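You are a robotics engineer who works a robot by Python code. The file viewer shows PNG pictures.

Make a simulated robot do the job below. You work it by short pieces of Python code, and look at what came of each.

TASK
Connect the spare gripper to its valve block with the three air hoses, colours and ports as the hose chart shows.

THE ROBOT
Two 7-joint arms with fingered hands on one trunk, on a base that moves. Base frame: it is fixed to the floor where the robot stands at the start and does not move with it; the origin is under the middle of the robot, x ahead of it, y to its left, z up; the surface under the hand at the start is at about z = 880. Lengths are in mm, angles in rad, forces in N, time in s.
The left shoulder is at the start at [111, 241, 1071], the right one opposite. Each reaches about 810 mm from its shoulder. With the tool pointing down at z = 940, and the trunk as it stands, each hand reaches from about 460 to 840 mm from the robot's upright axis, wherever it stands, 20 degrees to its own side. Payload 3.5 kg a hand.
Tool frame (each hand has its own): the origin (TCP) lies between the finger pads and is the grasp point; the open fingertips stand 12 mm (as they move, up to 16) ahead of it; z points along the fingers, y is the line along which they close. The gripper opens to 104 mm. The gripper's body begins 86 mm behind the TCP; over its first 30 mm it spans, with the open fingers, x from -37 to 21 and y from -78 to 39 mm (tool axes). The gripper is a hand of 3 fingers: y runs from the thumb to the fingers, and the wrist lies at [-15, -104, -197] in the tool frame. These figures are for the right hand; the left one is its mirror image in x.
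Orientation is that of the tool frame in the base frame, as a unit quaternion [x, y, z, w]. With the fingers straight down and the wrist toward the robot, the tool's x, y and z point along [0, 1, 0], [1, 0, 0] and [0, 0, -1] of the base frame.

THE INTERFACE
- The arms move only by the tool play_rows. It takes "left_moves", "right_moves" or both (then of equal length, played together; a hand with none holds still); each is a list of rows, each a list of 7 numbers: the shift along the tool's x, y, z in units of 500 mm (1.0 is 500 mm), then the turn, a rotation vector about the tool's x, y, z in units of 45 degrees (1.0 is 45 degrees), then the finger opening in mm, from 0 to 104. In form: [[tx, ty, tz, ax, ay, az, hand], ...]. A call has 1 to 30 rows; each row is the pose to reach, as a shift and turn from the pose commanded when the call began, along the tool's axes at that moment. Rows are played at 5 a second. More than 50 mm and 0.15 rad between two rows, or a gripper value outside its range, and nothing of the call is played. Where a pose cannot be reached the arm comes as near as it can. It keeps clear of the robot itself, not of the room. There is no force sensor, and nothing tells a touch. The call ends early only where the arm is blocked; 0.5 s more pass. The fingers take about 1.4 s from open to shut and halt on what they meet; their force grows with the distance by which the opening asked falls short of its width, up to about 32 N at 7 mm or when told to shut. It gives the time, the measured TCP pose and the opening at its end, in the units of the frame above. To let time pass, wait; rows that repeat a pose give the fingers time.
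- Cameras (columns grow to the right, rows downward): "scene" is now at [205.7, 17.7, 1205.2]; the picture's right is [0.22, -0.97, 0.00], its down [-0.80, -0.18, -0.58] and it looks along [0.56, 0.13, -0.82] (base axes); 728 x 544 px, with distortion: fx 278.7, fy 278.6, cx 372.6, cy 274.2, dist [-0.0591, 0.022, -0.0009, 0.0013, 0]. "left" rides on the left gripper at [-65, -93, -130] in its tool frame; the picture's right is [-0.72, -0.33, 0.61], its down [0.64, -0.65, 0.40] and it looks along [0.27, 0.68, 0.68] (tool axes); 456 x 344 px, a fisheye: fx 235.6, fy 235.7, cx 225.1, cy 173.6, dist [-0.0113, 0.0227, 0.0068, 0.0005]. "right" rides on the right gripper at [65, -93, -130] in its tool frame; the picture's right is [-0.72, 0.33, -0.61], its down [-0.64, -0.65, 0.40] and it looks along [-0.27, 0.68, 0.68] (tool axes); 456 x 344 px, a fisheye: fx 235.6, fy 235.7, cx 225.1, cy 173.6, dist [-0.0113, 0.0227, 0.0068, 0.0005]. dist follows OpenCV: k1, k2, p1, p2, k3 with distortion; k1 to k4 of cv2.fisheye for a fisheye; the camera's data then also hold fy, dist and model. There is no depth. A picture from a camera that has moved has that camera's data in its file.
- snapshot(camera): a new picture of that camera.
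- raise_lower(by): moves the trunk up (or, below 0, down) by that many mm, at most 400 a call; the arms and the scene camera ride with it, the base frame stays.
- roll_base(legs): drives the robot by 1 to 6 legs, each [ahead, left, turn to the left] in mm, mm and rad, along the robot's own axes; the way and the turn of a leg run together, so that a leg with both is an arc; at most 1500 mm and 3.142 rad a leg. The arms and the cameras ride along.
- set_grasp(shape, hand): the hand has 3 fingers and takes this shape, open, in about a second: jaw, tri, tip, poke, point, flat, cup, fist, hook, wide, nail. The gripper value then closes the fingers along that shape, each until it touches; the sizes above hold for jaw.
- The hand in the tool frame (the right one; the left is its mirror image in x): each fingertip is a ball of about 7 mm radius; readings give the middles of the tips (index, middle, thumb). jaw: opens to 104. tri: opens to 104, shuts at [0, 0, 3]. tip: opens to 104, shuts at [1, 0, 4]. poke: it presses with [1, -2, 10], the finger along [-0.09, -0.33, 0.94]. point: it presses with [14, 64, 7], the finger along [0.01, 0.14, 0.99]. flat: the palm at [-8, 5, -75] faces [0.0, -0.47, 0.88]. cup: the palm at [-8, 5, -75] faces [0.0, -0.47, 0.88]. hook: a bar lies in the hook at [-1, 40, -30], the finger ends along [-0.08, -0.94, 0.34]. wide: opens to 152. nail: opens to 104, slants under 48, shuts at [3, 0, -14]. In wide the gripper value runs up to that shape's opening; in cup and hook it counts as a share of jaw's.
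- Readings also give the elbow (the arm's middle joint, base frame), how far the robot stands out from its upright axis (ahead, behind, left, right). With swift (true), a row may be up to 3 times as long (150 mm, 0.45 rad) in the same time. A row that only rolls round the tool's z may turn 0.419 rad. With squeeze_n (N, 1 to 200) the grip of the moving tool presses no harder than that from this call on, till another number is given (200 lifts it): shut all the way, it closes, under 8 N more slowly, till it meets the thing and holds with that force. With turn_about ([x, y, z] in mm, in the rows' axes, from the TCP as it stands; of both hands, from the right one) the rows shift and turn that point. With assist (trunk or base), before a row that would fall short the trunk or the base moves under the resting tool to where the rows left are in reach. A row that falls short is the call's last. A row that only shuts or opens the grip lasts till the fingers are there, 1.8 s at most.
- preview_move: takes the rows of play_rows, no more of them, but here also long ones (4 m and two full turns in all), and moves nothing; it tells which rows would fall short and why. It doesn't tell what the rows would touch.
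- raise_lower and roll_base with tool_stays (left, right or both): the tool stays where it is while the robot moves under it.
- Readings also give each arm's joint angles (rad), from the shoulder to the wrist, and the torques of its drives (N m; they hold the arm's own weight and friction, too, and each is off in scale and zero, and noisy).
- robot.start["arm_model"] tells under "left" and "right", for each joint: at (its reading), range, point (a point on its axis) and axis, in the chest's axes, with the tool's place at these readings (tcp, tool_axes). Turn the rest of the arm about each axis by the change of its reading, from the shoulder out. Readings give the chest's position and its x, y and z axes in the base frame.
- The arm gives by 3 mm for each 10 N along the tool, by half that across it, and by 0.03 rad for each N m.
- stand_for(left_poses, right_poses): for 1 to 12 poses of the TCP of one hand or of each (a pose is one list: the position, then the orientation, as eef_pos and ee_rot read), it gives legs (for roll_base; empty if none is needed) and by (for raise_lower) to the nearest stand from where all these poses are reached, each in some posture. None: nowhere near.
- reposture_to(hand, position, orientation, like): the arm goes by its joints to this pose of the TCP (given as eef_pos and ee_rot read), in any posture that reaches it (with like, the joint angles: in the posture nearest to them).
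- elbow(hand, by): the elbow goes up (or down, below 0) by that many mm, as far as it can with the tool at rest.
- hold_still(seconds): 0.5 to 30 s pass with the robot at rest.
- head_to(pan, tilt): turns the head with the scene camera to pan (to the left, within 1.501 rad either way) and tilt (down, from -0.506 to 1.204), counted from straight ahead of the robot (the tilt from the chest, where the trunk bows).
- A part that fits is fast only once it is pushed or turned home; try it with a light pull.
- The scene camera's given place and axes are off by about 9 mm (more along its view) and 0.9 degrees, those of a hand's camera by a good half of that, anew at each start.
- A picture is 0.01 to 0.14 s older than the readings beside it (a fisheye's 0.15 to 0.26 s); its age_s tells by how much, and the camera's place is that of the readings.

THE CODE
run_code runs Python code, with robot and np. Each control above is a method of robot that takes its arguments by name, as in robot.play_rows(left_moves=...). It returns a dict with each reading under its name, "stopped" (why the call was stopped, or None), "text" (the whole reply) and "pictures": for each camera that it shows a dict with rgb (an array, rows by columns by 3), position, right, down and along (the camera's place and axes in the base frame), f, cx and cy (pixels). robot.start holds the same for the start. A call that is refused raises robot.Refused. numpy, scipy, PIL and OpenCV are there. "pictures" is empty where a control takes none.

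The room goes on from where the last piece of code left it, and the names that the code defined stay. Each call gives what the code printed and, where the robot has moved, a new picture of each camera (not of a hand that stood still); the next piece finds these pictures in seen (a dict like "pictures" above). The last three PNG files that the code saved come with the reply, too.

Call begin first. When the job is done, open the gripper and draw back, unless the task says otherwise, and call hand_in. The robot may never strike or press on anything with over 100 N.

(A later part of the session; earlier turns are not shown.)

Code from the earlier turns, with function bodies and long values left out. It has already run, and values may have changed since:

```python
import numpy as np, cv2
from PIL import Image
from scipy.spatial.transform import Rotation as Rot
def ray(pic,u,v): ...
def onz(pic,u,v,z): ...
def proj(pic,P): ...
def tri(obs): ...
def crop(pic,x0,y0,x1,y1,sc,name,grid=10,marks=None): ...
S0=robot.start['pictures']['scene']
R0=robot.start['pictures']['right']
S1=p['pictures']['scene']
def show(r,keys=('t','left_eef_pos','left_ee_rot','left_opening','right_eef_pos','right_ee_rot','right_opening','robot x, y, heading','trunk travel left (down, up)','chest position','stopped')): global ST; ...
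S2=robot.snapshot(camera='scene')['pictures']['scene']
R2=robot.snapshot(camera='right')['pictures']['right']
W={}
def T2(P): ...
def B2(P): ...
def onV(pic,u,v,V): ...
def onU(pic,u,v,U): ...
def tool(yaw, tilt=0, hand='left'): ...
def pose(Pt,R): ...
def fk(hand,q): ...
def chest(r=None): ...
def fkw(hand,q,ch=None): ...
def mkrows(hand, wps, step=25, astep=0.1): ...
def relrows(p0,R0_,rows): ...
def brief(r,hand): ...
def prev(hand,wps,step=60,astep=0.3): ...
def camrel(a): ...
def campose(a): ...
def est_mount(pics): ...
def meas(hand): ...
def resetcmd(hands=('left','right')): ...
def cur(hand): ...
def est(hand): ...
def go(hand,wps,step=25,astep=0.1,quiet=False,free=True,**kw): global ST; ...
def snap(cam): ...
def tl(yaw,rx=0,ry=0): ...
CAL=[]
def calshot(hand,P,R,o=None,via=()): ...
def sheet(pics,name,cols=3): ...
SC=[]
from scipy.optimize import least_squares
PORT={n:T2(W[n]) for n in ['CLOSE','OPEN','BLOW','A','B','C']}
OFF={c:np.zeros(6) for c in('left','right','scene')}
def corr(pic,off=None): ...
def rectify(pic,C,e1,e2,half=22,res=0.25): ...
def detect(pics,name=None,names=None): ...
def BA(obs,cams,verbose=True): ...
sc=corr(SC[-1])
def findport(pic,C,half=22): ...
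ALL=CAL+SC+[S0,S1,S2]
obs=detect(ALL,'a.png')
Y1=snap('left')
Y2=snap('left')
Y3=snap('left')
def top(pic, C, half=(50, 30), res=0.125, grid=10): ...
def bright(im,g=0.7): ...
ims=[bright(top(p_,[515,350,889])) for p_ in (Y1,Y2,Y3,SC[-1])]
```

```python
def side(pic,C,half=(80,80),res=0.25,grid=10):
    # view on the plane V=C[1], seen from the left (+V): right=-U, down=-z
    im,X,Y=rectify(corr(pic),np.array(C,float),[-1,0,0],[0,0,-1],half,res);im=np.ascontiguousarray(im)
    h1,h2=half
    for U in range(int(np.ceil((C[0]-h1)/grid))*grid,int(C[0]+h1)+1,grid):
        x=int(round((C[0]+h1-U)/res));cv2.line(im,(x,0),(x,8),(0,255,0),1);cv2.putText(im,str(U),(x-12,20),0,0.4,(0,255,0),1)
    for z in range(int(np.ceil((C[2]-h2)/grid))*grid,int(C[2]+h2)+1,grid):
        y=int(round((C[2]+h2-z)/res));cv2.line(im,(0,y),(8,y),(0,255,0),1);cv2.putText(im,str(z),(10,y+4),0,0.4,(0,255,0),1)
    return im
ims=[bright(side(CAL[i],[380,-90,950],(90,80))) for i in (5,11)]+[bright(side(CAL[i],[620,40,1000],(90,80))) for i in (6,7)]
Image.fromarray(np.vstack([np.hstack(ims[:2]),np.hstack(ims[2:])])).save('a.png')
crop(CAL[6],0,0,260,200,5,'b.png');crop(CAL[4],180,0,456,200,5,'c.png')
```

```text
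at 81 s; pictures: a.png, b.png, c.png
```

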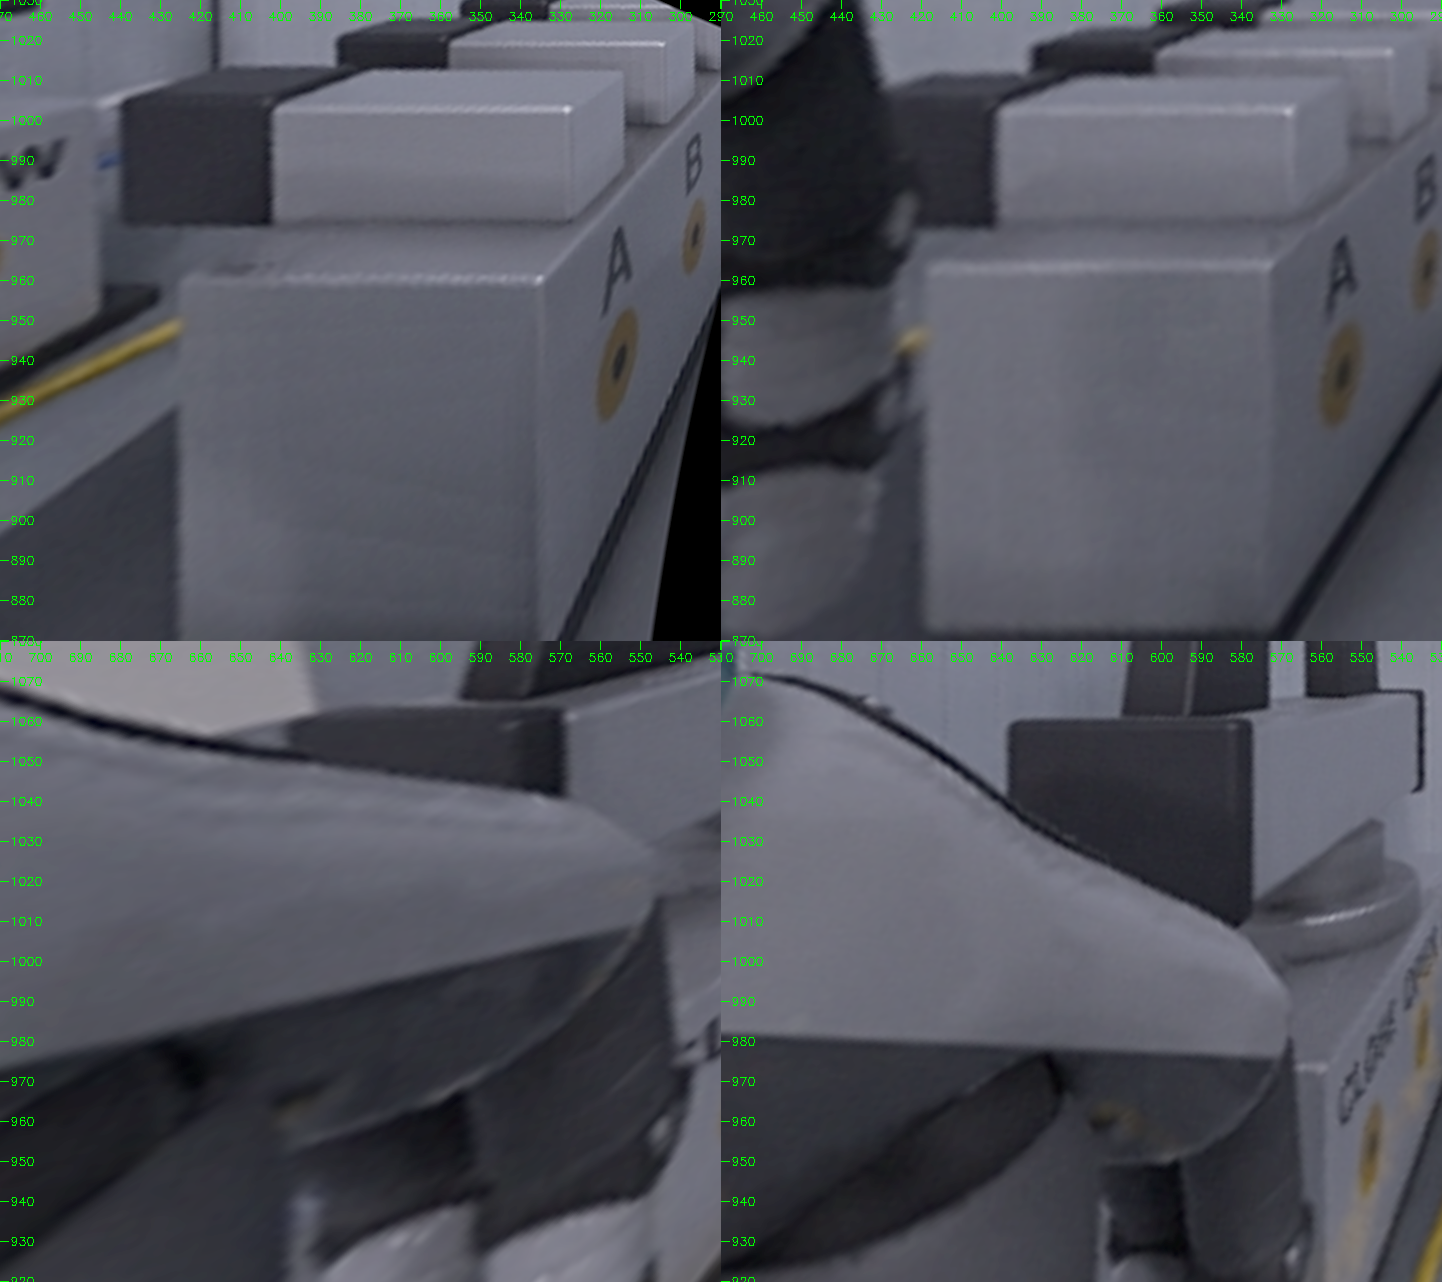

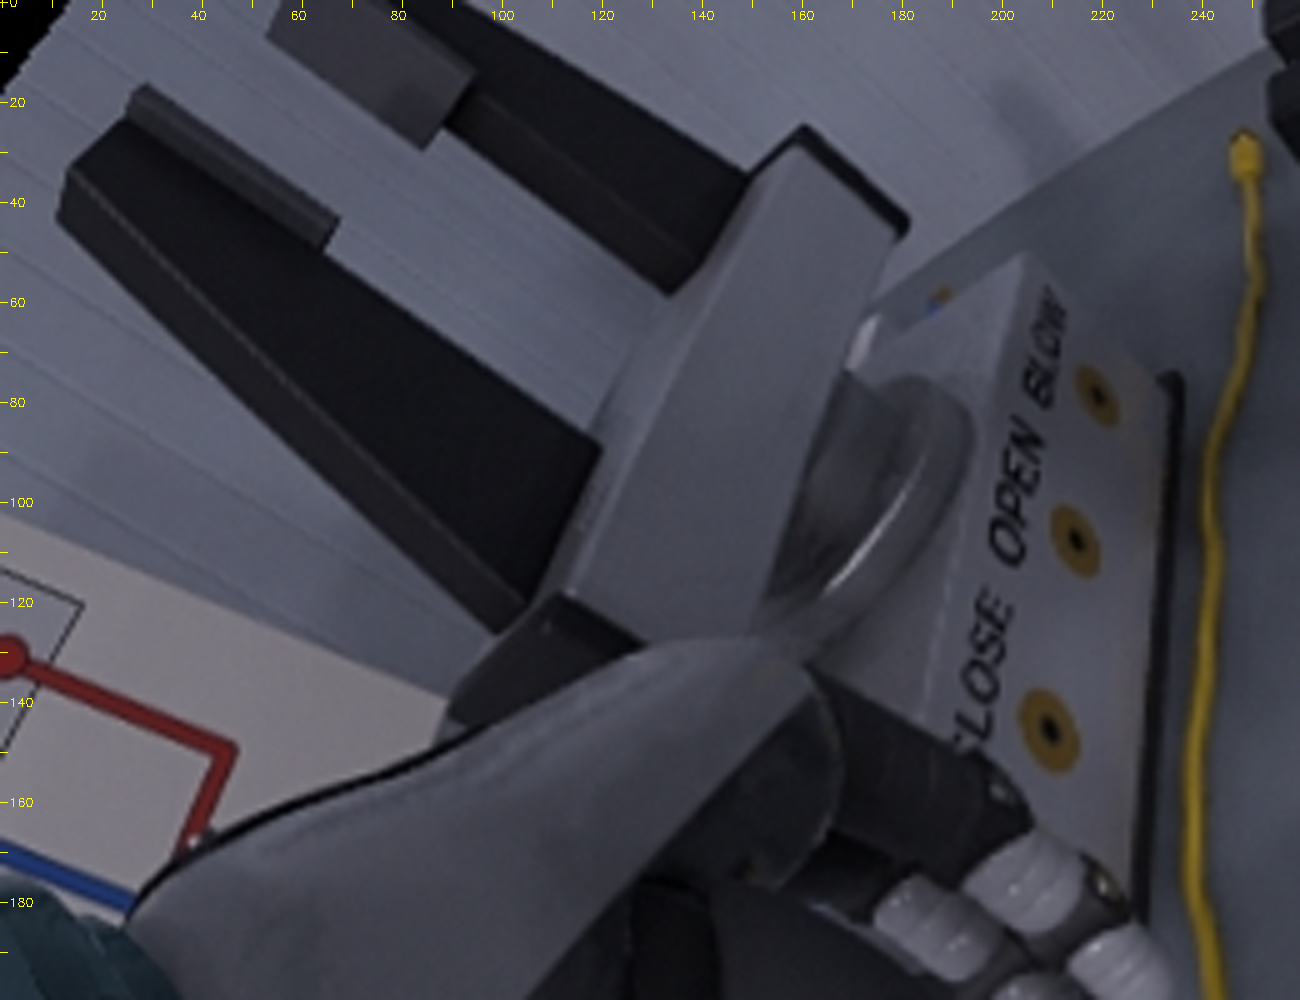

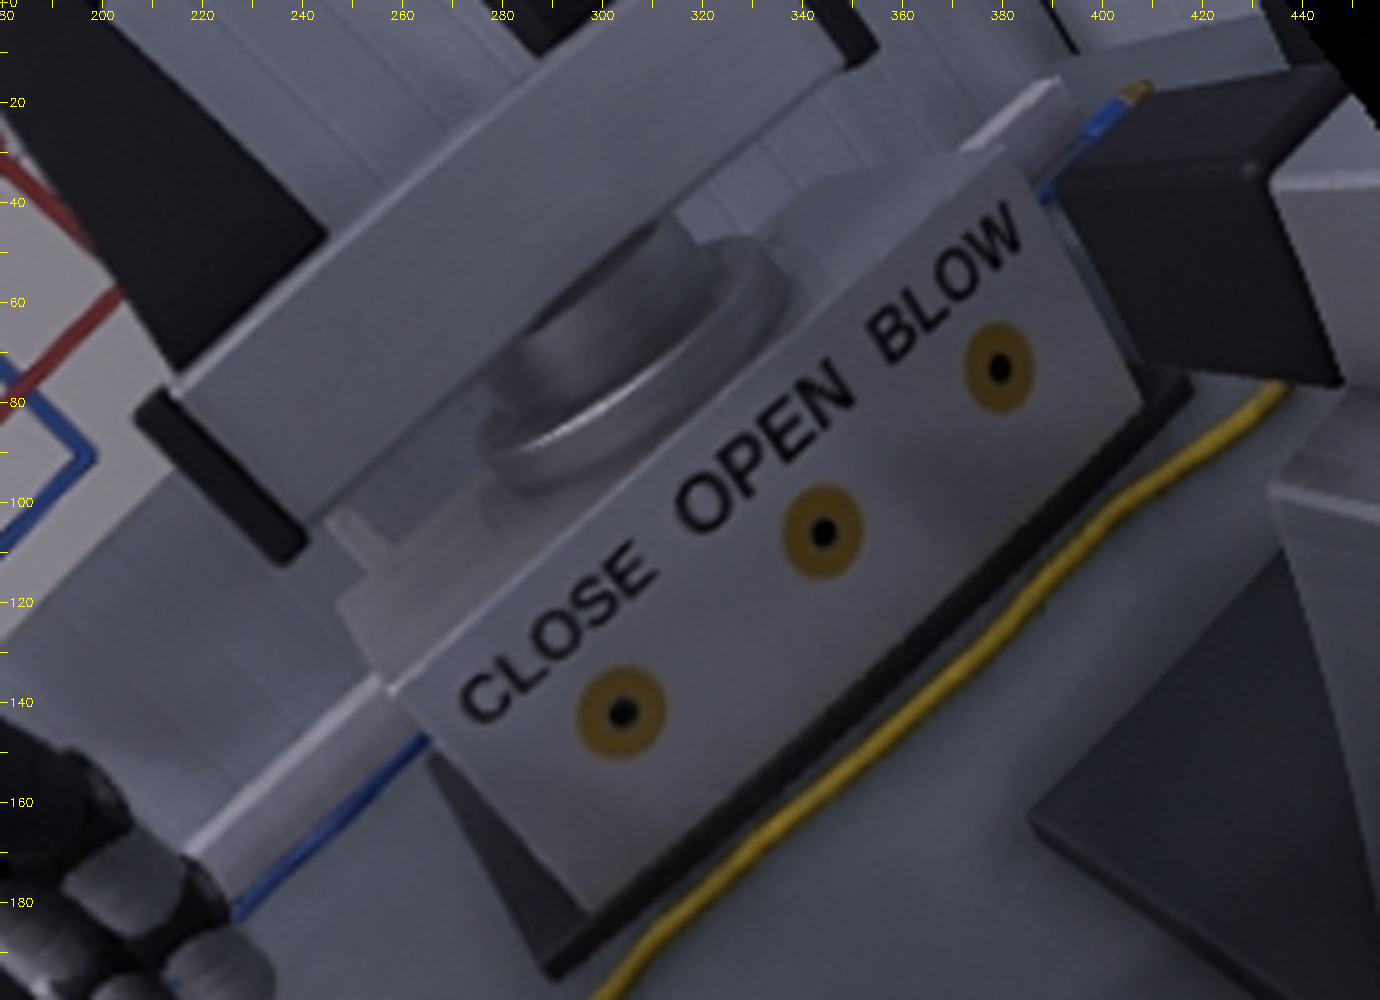

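```python
TILT=8
go('left',[([512,331.5,940],tl(0,0,TILT),40)])
go('left',[([512,331.5,905],None)],step=10)
ST=robot.hold_still(seconds=0.5)
a=snap('left');s=snap('scene')
def marks_tool(pic,hand,pts):
    p_,R_=pic['hands'][hand];return proj(corr(pic),p_+R_.apply(pts))
crop(a,150,130,330,300,5,'a.png',marks=marks_tool(a,'left',ST['left_fingertips']))
ims=[bright(top(p_,[515,340,888.5])) for p_ in (a,s)]
Image.fromarray(np.hstack(ims)).save('b.png')
```

```text
left t 83.4 UVz [511.9 331.3 938.2] yaw 0.3 zdir [ 0.002  0.137 -0.991] open 39.4 elbow [ 218.  496. 1244.] q [1.723, 1.091, -2.026, 1.932, 0.733, -0.949, 1.18] stop None
   cmd [511.9 331.6 939.7] meas [511.4 331.8 938.8]
left t 84.7 UVz [512.2 330.9 904.3] yaw 0.2 zdir [ 0.     0.136 -0.991] open 39.4 elbow [ 224.  491. 1228.] q [1.63, 1.056, -2.026, 1.873, 0.648, -0.897, 1.239] stop None
   cmd [512.1 331.5 904.9] meas [512.3 331.4 904.7]
at 85 s; pictures: scene, left, a.png, b.png
```

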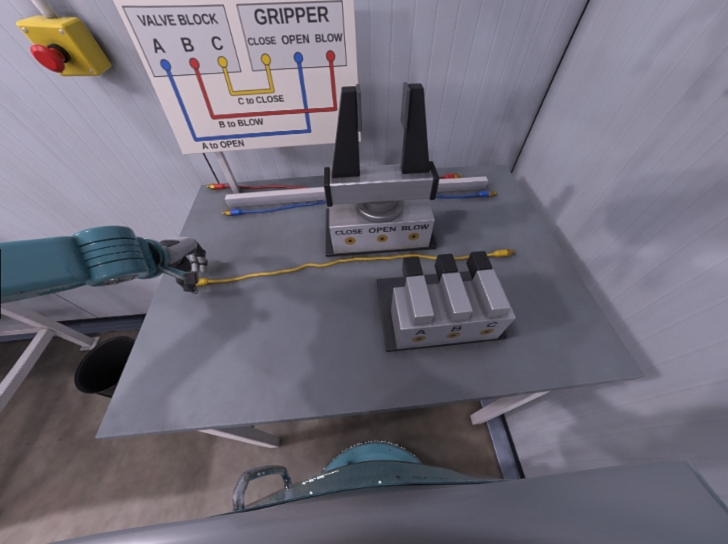

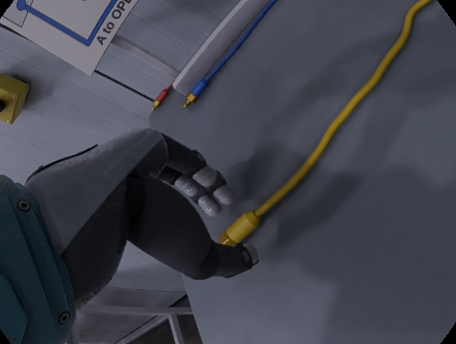

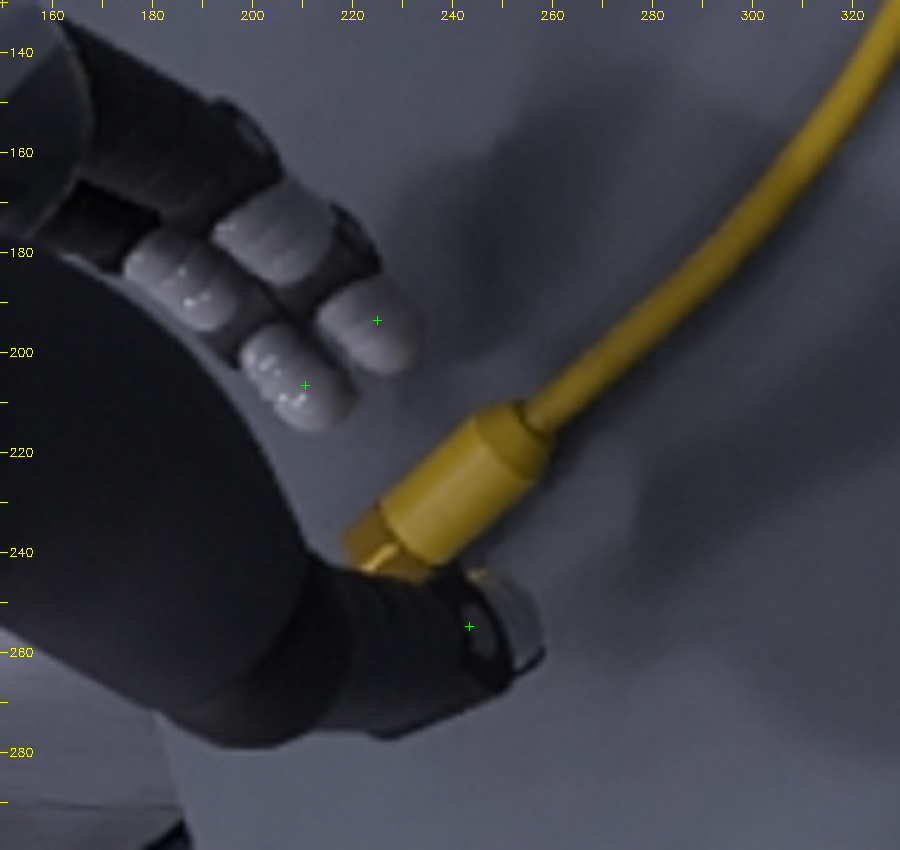

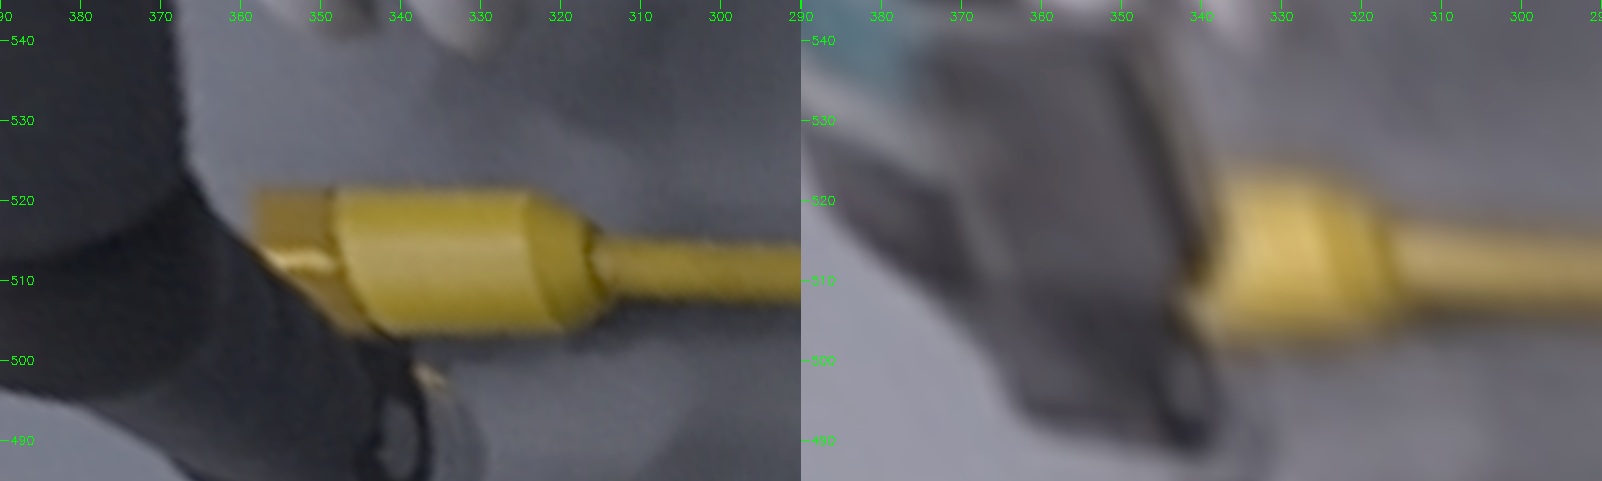

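```python
go('left',[([512.2,331.5,895],None,28),([512.2,331.5,891.5],None,28)],step=5,free=False)
print(ST['left_joint torques'])
go('left',[(None,None,16),(None,None,0),(None,None,0)],free=False,squeeze_n=200)
print(ST['left_fingertips'],ST['left_joint torques'])
a0=snap('left')
go('left',[([512.2,331.5,930],None)],step=8)
ST=robot.hold_still(seconds=0.5)
a=snap('left');print(ST['left_fingertips'])
crop(a0,170,150,310,290,5,'a.png');crop(a,170,150,310,290,5,'b.png')
Image.fromarray(bright(np.hstack([np.array(Image.open('a.png')),np.array(Image.open('b.png'))]))).save('a.png')
```

```text
left t 86.3 UVz [511.9 331.5 892.3] yaw 0.0 zdir [-0.004  0.138 -0.99 ] open 26.5 elbow [ 229.  488. 1222.] q [1.599, 1.038, -2.025, 1.848, 0.63, -0.883, 1.253] stop None
   cmd [512.2 331.5 891.5] meas [511.9 331.1 892.6]
[10.05, 1.5, 4.38, 0.11, -0.23, 0.05, 0.1]
left t 87.6 UVz [513. 333. 892.] yaw 0.2 zdir [-0.005  0.139 -0.99 ] open 13.8 elbow [ 229.  488. 1222.] q [1.599, 1.04, -2.025, 1.847, 0.628, -0.883, 1.251] stop None
   cmd [512.2 331.5 891.5] meas [512.6 332.7 892.5]
[[-4.6, 12.5, 3.3], [10.7, 12.3, 1.2], [-0.1, -9.4, 0.9]] [9.09, 0.85, 3.77, 0.6, 0.11, 0.29, 0.09]
left t 89.0 UVz [514.8 331.3 928.9] yaw 0.2 zdir [-0.002  0.139 -0.99 ] open 13.1 elbow [ 220.  492. 1237.] q [1.672, 1.079, -1.995, 1.902, 0.719, -0.941, 1.175] stop None
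   cmd [512.5 331.6 929.8] meas [514.1 332.2 928.7]
[[-4.6, 12.5, 3.3], [9.8, 12.9, 1.4], [-0.1, -9.4, 0.9]]
at 89 s; pictures: scene, left, b.png, a.png
```

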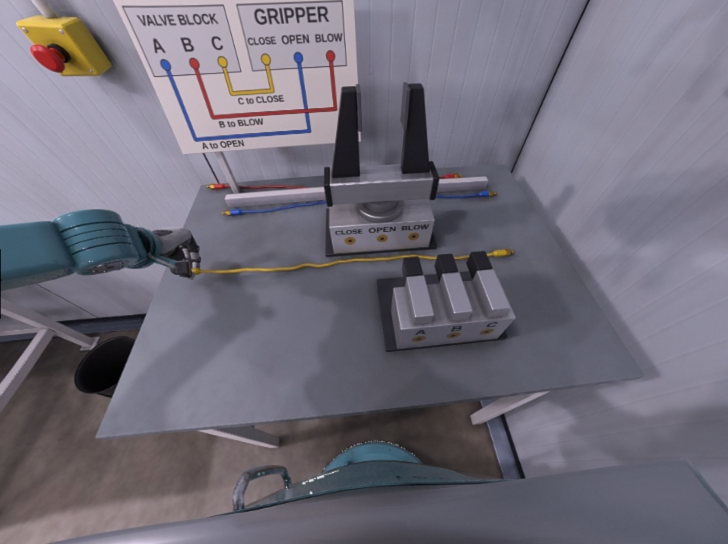

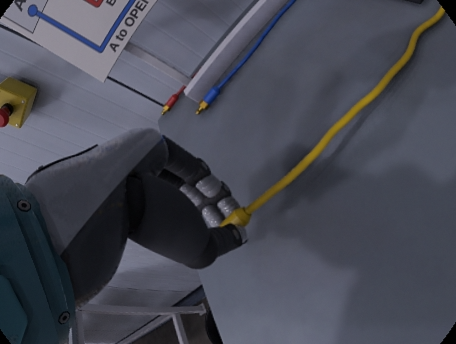

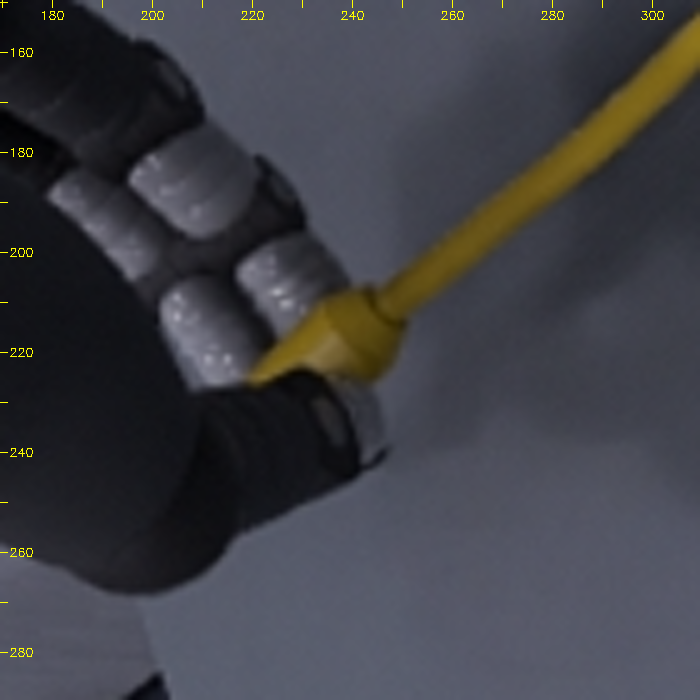

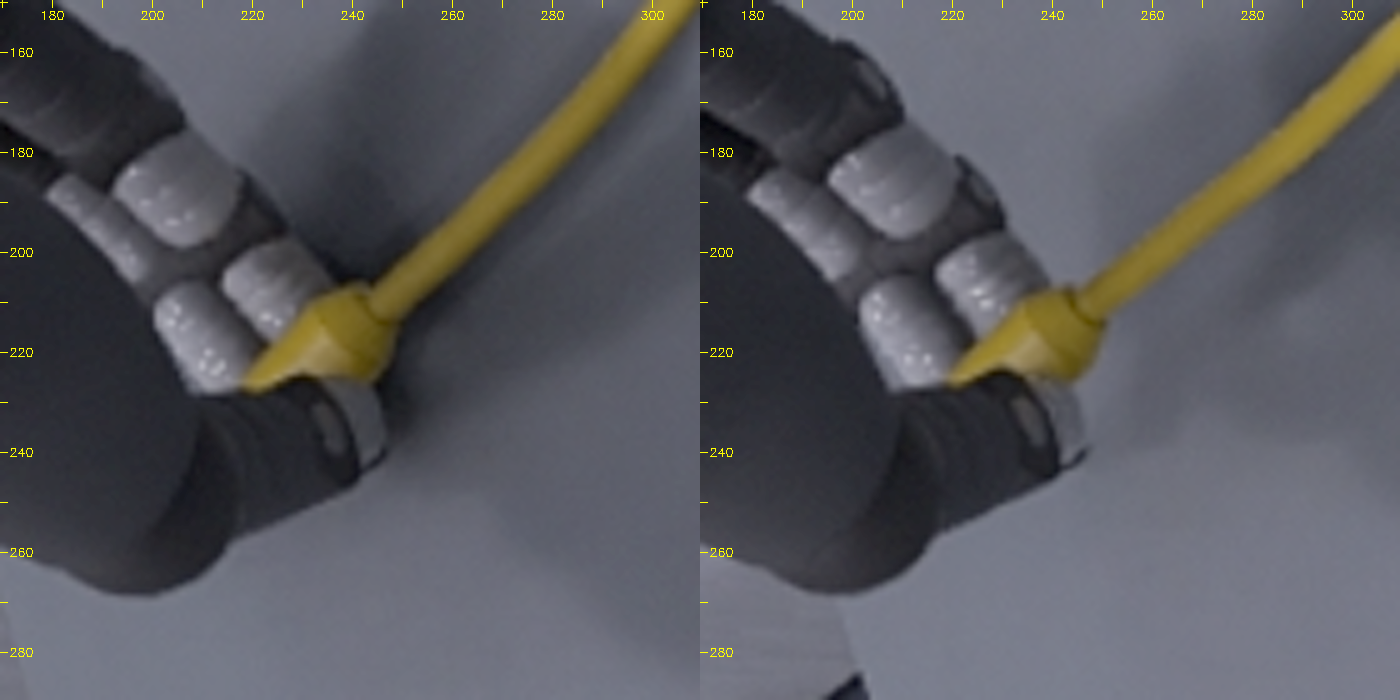

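```python
r=robot.roll_base(legs=[[0,100,0]],tool_stays='left');show(r);resetcmd();brief(r,'left');brief(r,'right')
ST=robot.head_to(pan=-0.3,tilt=0.95)
s=snap('scene');SC.append(s)
for o in detect([s]): print(o[1],o[2]-proj(corr(s),B2(PORT[o[1]]))[0])
crop(s,430,330,640,544,4,'a.png')
prev('right',[([440,-290,1250],tool(0)),([480,-290,1020],tool(0)),([490,-300,970],tool(30)),([490,-300,1000],tool(60)),([500,-290,960],tool(90))])
```

```text
t: 92.2 | left_eef_pos: [449.0, 415.7, 927.7] | left_ee_rot: [0.64, 0.765, 0.044, -0.055] | left_opening: 13.0 | right_eef_pos: [462.9, -84.2, 1386.8] | right_ee_rot: [0.643, 0.766, 0.0, 0.001] | right_opening: 103.7 | robot x, y, heading: [-20.3, 96.3, 0.172] | trunk travel left (down, up): [-343.0, 411.0] | chest position: [17.7, 103.0, 1248.5] | stopped: None
left t 92.2 UVz [514.4 331.4 927.7] yaw 0.2 zdir [-0.003  0.14  -0.99 ] open 13.0 elbow [ 280.  543. 1233.] q [1.651, 0.824, -1.97, 1.941, 0.691, -1.136, 1.401] stop None
right t 92.2 UVz [ 441.2 -163.3 1386.8] yaw -0.0 zdir [ 0.001 -0.002 -1.   ] open 103.7 elbow [ 248. -334. 1377.] q [2.183, 0.777, -1.045, 1.609, 1.489, -2.007, 0.787] stop None
CLOSE [ 0.191 -0.051]
OPEN [0.132 0.049]
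BLOW [0.08  0.114]
A [0.157 0.061]
B [ 0.277 -0.1  ]
C [0.148 0.05 ]
14 every row is in reach
right fingertips at the last pose, as now bent (base frame): [[526.0, -141.0, 958.0], [543.0, -137.0, 957.0], [552.0, -256.0, 959.0]]
at 93 s; pictures: scene, right, a.png
```

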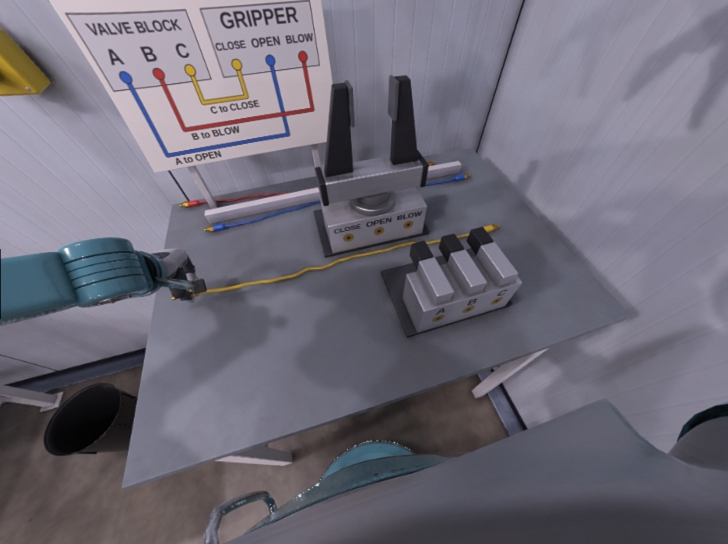

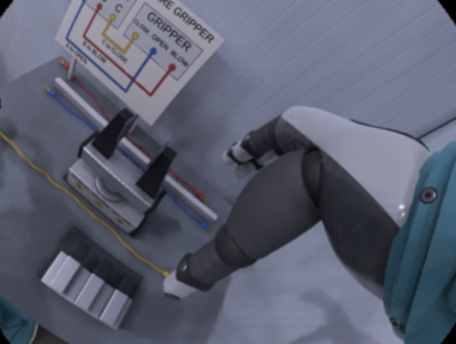

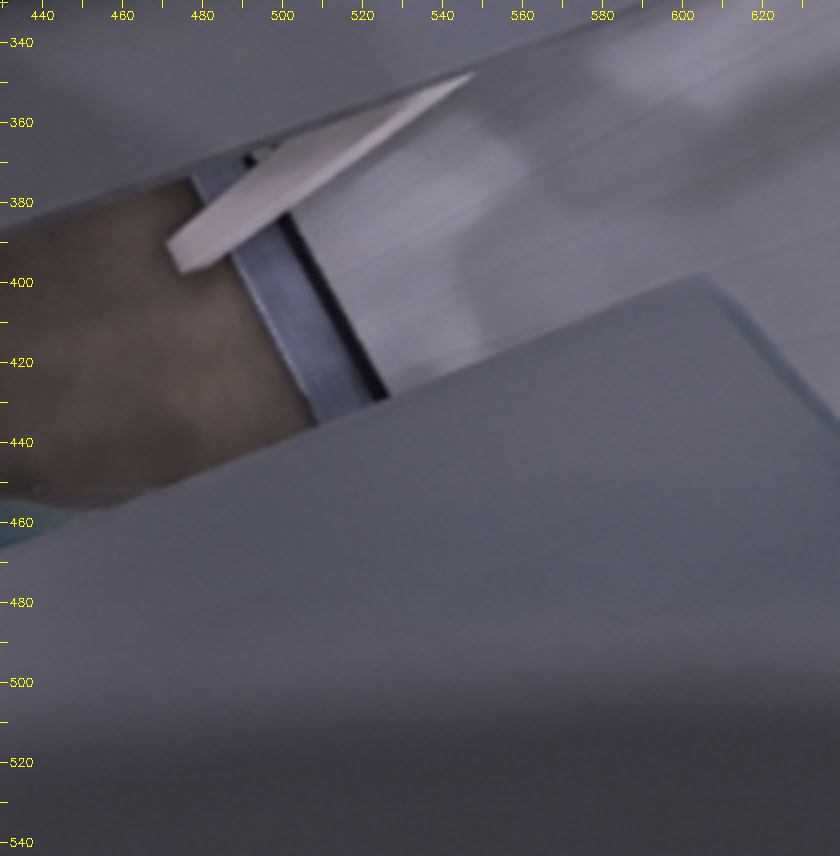

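```python
sc=corr(s)
print(T2(onz(sc,477,373,0)),T2(onz(sc,509,436,0)))
for V in(-540,-560,-580,-600): print(V,onV(sc,500,80,V),onV(corr(S2),600,67,V),onV(sc,526,428,V))
n0=len(CAL)
calshot('right',[470,-290,1060],tl(0),40,via=[([440,-280,1250],tool(0),60)])
calshot('right',[500,-290,1000],tl(0))
calshot('right',[500,-290,1000],tl(30))
```

```text
[ 368.128 -528.996    0.   ] [  79.817 -527.015    0.   ]
-540 [ 890.085 -540.    1075.343] [ 930.138 -540.    1267.944] [  89.334 -540.     153.084]
-560 [ 914.665 -560.    1065.54 ] [ 960.588 -560.    1259.174] [  87.765 -560.     113.164]
-580 [ 939.245 -580.    1055.737] [ 991.038 -580.    1250.405] [  86.195 -580.      73.245]
-600 [ 963.825 -600.    1045.934] [1021.488 -600.    1241.635] [  84.626 -600.      33.325]
right t 97.5 UVz [ 471.1 -289.6 1059.2] yaw -0.0 zdir [ 0.001 -0.002 -1.   ] open 38.9 elbow [ 119. -437. 1239.] q [1.508, 1.438, -1.37, 2.044, 1.182, -1.098, 0.688] stop None
right t 99.2 UVz [ 499.9 -288.6  999.5] yaw -0.0 zdir [ 0.001 -0.002 -1.   ] open 38.9 elbow [ 146. -428. 1230.] q [1.433, 1.34, -1.482, 1.908, 1.063, -0.937, 0.726] stop None
right t 101.2 UVz [ 500.1 -290.  1002.6] yaw 29.9 zdir [ 0.003  0.005 -1.   ] open 38.9 elbow [ 149. -430. 1230.] q [1.414, 1.337, -1.436, 1.712, 1.621, -0.831, -0.202] stop None
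at 101 s; pictures: scene, right
```

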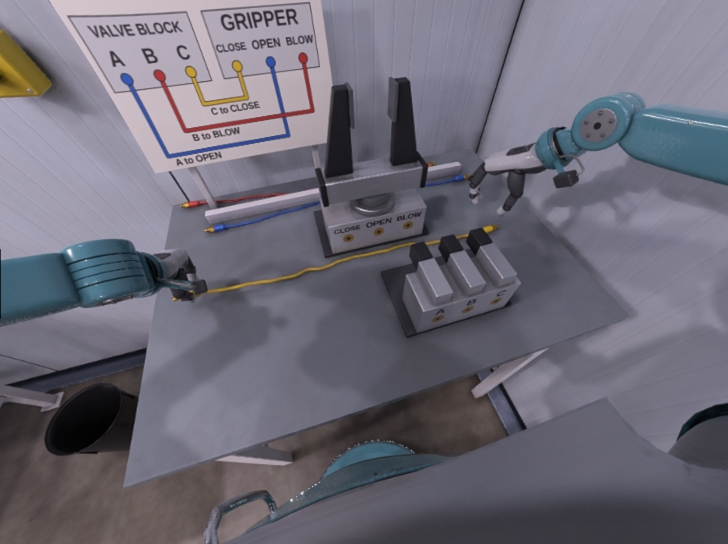

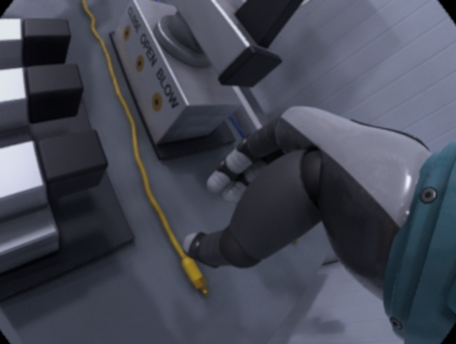

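```python
def darkest(pic,row,x0,x1):
    g=pic['rgb'][row-1:row+2,x0:x1].astype(float).sum(2).mean(0);i=g.argmin();return x0+i
R0['cam']='right';R2['cam']='right'
lines=[]
for pic,row,x0,x1 in [(S2,60,580,630),(S2,150,540,590),(s,60,490,530),(s,120,470,510),(S0,60,630,700),(R0,60,330,420),(R2,60,330,420),(S1,100,670,727),(S1,300,600,660)]:
    x=darkest(pic,row,x0,x1);o,d=ray(corr(pic),x,row);o=T2(o);d=T2(d);lines.append((o[:2],d[:2]/np.linalg.norm(d[:2])));print(x,o,d[0]/d[1])
A=np.zeros((2,2));b=np.zeros(2)
for o,d in lines: Mx=np.eye(2)-np.outer(d,d);A+=Mx;b+=Mx@o
c=np.linalg.solve(A,b);print(c,[round(float(np.cross(d,c-o)),1) for o,d in lines])
print(ST['stands out'],T2(ST['right_elbow']))
```

```text
616 [ 111.324   -2.196 1503.755] -1.4456806649736675
564 [ 111.324   -2.196 1503.755] -1.443845088149487
504 [ 137.386   72.452 1375.533] -1.2440502413528123
486 [ 137.386   72.452 1375.533] -1.2406990574825054
654 [ 212.18   -18.113 1197.483] -1.3087905170315717
357 [ 310.283 -252.415 1349.   ] -2.004044973475226
358 [ 310.885 -254.755 1648.5  ] -2.010839118086108
702 [ 240.138   -7.973 1260.491] -1.2345673766594167
630 [ 240.138   -7.973 1260.491] -1.2365891175424122
[ 917.354 -556.859] [2.4, 3.0, -1.8, -0.5, 0.0, -1.4, -0.5, -0.3, -1.0]
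[567.0, 240.0, 515.0, 588.0] [ 149.226 -429.843 1229.8  ]
at 101 s; pictures: none, as the robot has not moved
```

```python
def brief(r,hand):
    p,R=np.array(r[hand+'_eef_pos']),Rot.from_quat(r[hand+'_ee_rot'])
    y=T2(R.apply([0,1,0]));z=T2(R.apply([0,0,1]));b=T2(list(r['robot x, y, heading'][:2])+[0])
    print(hand,'t',r['t'],'UVz',T2(p).round(1),'yaw',round(np.degrees(np.arctan2(y[1],y[0])),1),'zdir',z.round(2),'open',r[hand+'_opening'],'elbow',T2(r[hand+'_elbow']).round(0),'q',np.round(r[hand+'_joint angles'],2),'Rext',round(b[1]-r['stands out'][3]),'stop',r['stopped'])
r=robot.roll_base(legs=[[0,60,0]],tool_stays='both');show(r);resetcmd();brief(r,'left');brief(r,'right')
calshot('right',[510,-280,960],tl(55))
calshot('right',[520,-280,950],tl(85))
calshot('right',[490,-280,1030],tl(20,-20))
calshot('right',[440,-200,1080],tl(20,-15),via=[([480,-270,1080],None)])
calshot('right',[440,-120,1080],tl(0,-10))
sheet(CAL[n0:],'a.png',4)
ALL=CAL+SC+[S0,S1,S2]
obs=detect(ALL);BA(obs,['left','right','scene'])
obs=detect(CAL[n0:],'b.png')
```

```text
t: 103.0 | left_eef_pos: [447.5, 416.6, 927.4] | left_ee_rot: [0.64, 0.765, 0.044, -0.055] | left_opening: 12.5 | right_eef_pos: [540.2, -196.3, 1003.3] | right_ee_rot: [0.424, 0.906, 0.002, 0.0] | right_opening: 38.9 | robot x, y, heading: [-25.2, 158.0, 0.177] | trunk travel left (down, up): [-346.0, 408.0] | chest position: [5.8, 164.0, 1252.1] | stopped: None
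left t 103.0 UVz [513.  332.6 927.4] yaw 0.2 zdir [-0.    0.14 -0.99] open 12.5 elbow [ 311.  562. 1226.] q [ 1.6   0.65 -1.92  1.9   0.7  -1.24  1.48] Rext -431 stop None
right t 103.0 UVz [ 497.9 -287.1 1003.3] yaw 29.8 zdir [ 0.  0. -1.] open 38.9 elbow [ 138. -372. 1229.] q [ 1.38  1.37 -1.39  1.54  1.8  -0.87 -0.47] Rext -431 stop None
right t 104.9 UVz [ 510.  -280.3  960.1] yaw 55.2 zdir [-0.  0. -1.] open 38.9 elbow [ 185. -347. 1204.] q [ 1.28  1.18 -1.33  1.19  2.07 -1.09 -1.15] Rext -431 stop None
right t 107.1 UVz [ 522.3 -280.7  949.2] yaw 84.8 zdir [ 0.  0. -1.] open 38.9 elbow [ 269. -286. 1191.] q [ 1.36  0.82 -1.3   0.56  2.05 -1.57 -1.81] Rext -443 stop None
right t 110.4 UVz [ 490.3 -280.  1027.6] yaw 20.0 zdir [ 0.32  0.11 -0.94] open 38.9 elbow [  70. -384. 1247.] q [ 1.12  1.61 -1.28  1.83  1.81 -0.35 -0.34] Rext -439 stop None
right t 112.8 UVz [ 441.8 -201.5 1079.3] yaw 19.7 zdir [ 0.24  0.09 -0.97] open 38.9 elbow [  54. -383. 1264.] q [ 1.16  1.69 -1.12  2.21  1.32 -0.61  0.34] Rext -448 stop None
right t 114.6 UVz [ 441.6 -119.8 1082. ] yaw 0.0 zdir [ 0.18 -0.   -0.98] open 38.9 elbow [ 151. -366. 1226.] q [ 1.33  1.33 -1.17  2.44  0.84 -1.31  1.15] Rext -433 stop None
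n 90 rms px 0.05 max 0.13 pose rms [0.158 0.142 0.129 0.333 0.401 0.129]
left [-1.6 -2.9 -5.4  8.4  8.3  4.6] [1.2 1.1 0.8 3.1 2.6 2.7]
right [ 4.5  4.1  3.7 -3.7  4.9 -0.9] [4.3 3.4 5.7 9.5 9.4 9.7]
scene [ 0.1 -0.9 10.1  7.9 -3.5  1.8] [1.  1.  1.  1.7 1.7 1.7]
A [ 321.2 -104.5  928.8] [0.6 0.8 1.4]
B [ 321.2 -164.7  928.8] [0.7 0.9 1.4]
BLOW [ 558.2 -140.5  929.2] [1.  0.9 1.4]
C [ 321.  -224.5  929.1] [0.8 1.  1.4]
CLOSE [559.9  -0.2 928.9] [0.9 0.8 1.4]
OPEN [559.1 -70.5 929.1] [0.9 0.9 1.3]
at 115 s; pictures: scene, right, a.png, b.png
```

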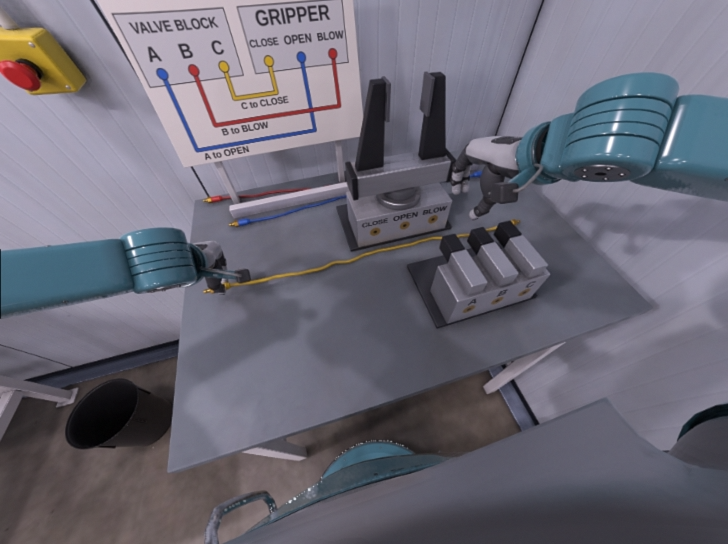

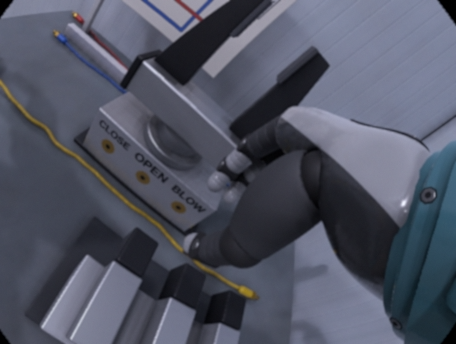

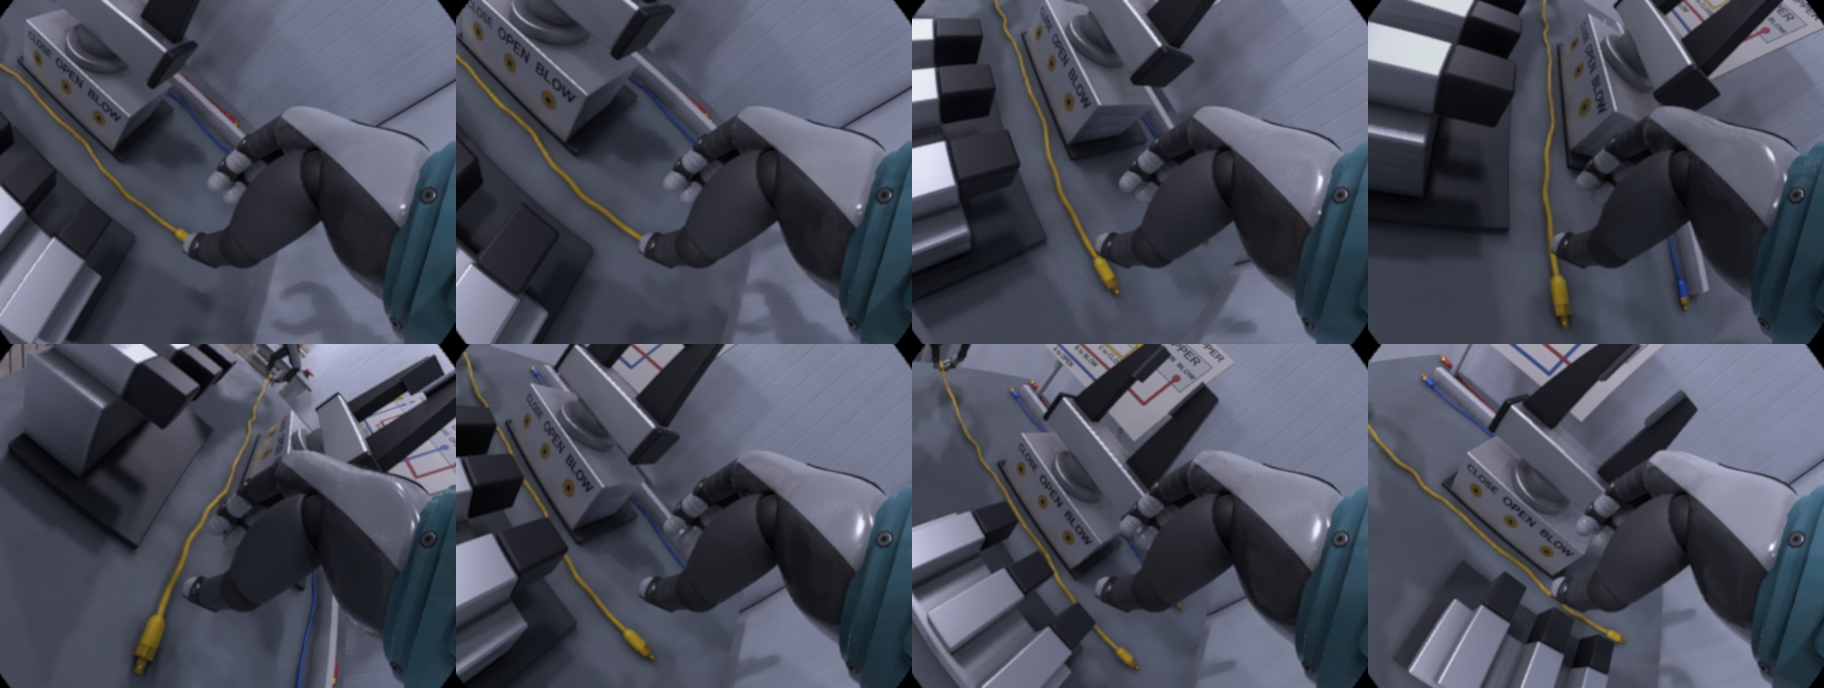

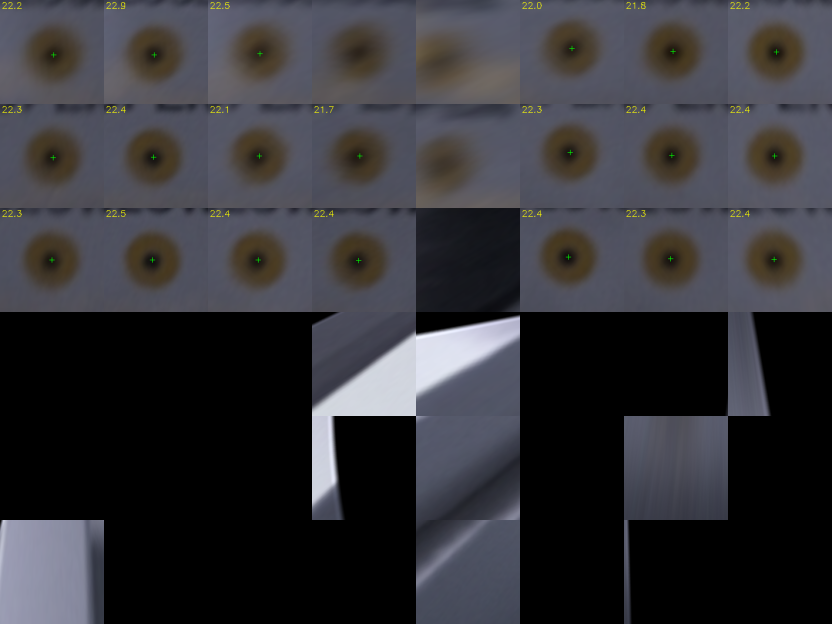

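```python
obs=detect(ALL);BA(obs,['left','right','scene'])
r=robot.roll_base(legs=[[0,-70,0]],tool_stays='both');resetcmd();brief(r,'left');brief(r,'right')
wp=[([500,300,960],tl(-10,0,TILT)),([460,160,960],tl(-55,0,TILT)),([480,60,950],tl(-90,0,TILT))]
prev('left',wp+[([500,0,933],None),([540,0,933],None)])
```

```text
n 109 rms px 0.05 max 0.13 pose rms [0.205 0.184 0.15  0.396 0.497 0.287]
left [-2.  -2.8 -5.2  7.9  7.9  3.8] [1.1 1.1 0.8 2.9 2.5 2.4]
right [ 6.7  5.1  2.2 -3.   1.   0.5] [1.5 1.5 1.3 4.2 4.1 2.3]
scene [-0.3 -1.  10.3  8.  -4.2  0.8] [0.9 1.  0.9 1.7 1.6 1.5]
A [ 321.5 -103.9  929.2] [0.5 0.7 1.3]
B [ 321.5 -164.   929.2] [0.6 0.8 1.3]
BLOW [ 558.4 -139.6  929.6] [0.7 0.7 1.2]
C [ 321.4 -223.8  929.4] [0.6 0.9 1.3]
CLOSE [559.7   0.5 929.4] [0.7 0.7 1.3]
OPEN [559.1 -69.7 929.5] [0.7 0.7 1.2]
left t 116.7 UVz [513.6 335.9 926.3] yaw 0.2 zdir [-0.    0.14 -0.99] open 12.5 elbow [ 272.  546. 1228.] q [ 1.63  0.86 -1.95  1.94  0.68 -1.13  1.37] Rext -464 stop None
right t 116.7 UVz [ 441.1 -117.  1082.3] yaw 0.0 zdir [ 0.18 -0.   -0.98] open 38.9 elbow [ 222. -395. 1204.] q [ 1.36  1.04 -1.18  2.46  0.76 -1.56  1.3 ] Rext -464 stop None
10 every row is in reach
left fingertips at the last pose, as now bent (base frame): [[530.0, 85.0, 929.0], [545.0, 87.0, 933.0], [530.0, 108.0, 931.0]]
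at 117 s; pictures: scene, left
```

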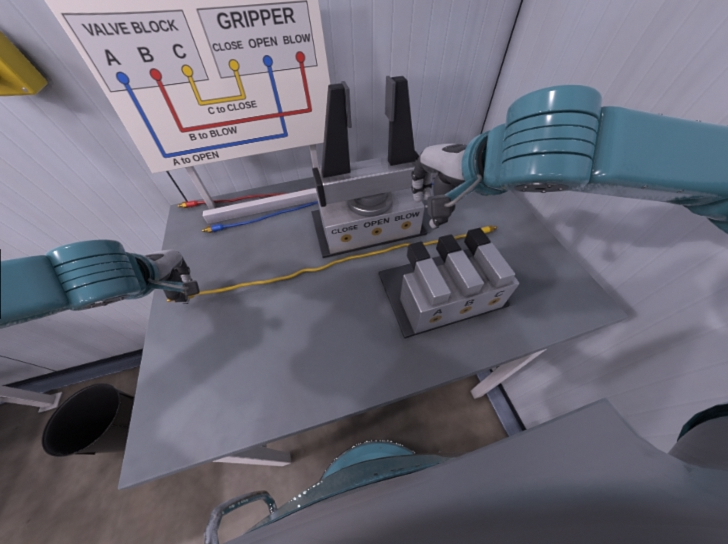

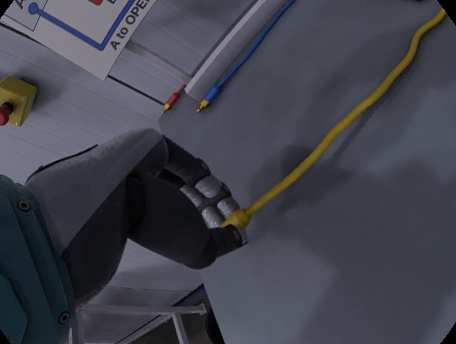

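```python
go('right',[([485,-200,1070],tl(40))])
go('left',wp,step=20)
ST=robot.head_to(pan=-0.2,tilt=0.9)
```

```text
right t 120.4 UVz [ 486.5 -198.1 1070.3] yaw 40.1 zdir [ 0.  0. -1.] open 38.9 elbow [ 180. -424. 1219.] q [ 1.35  1.22 -1.12  1.9   1.55 -1.1  -0.05] Rext -494 stop None
   cmd [ 485.6 -199.2 1070. ] meas [ 486.3 -198.3 1070.1]
left t 124.6 UVz [479.6  62.7 948.5] yaw -90.0 zdir [ 0.13 -0.   -0.99] open 12.0 elbow [ 349.  404. 1242.] q [ 1.68  0.32 -1.93  1.54  1.8  -0.58 -0.54] Rext -494 stop None
   cmd [479.9  61.5 949.3] meas [479.9  63.  948.7]
at 126 s; pictures: scene, right, left
```

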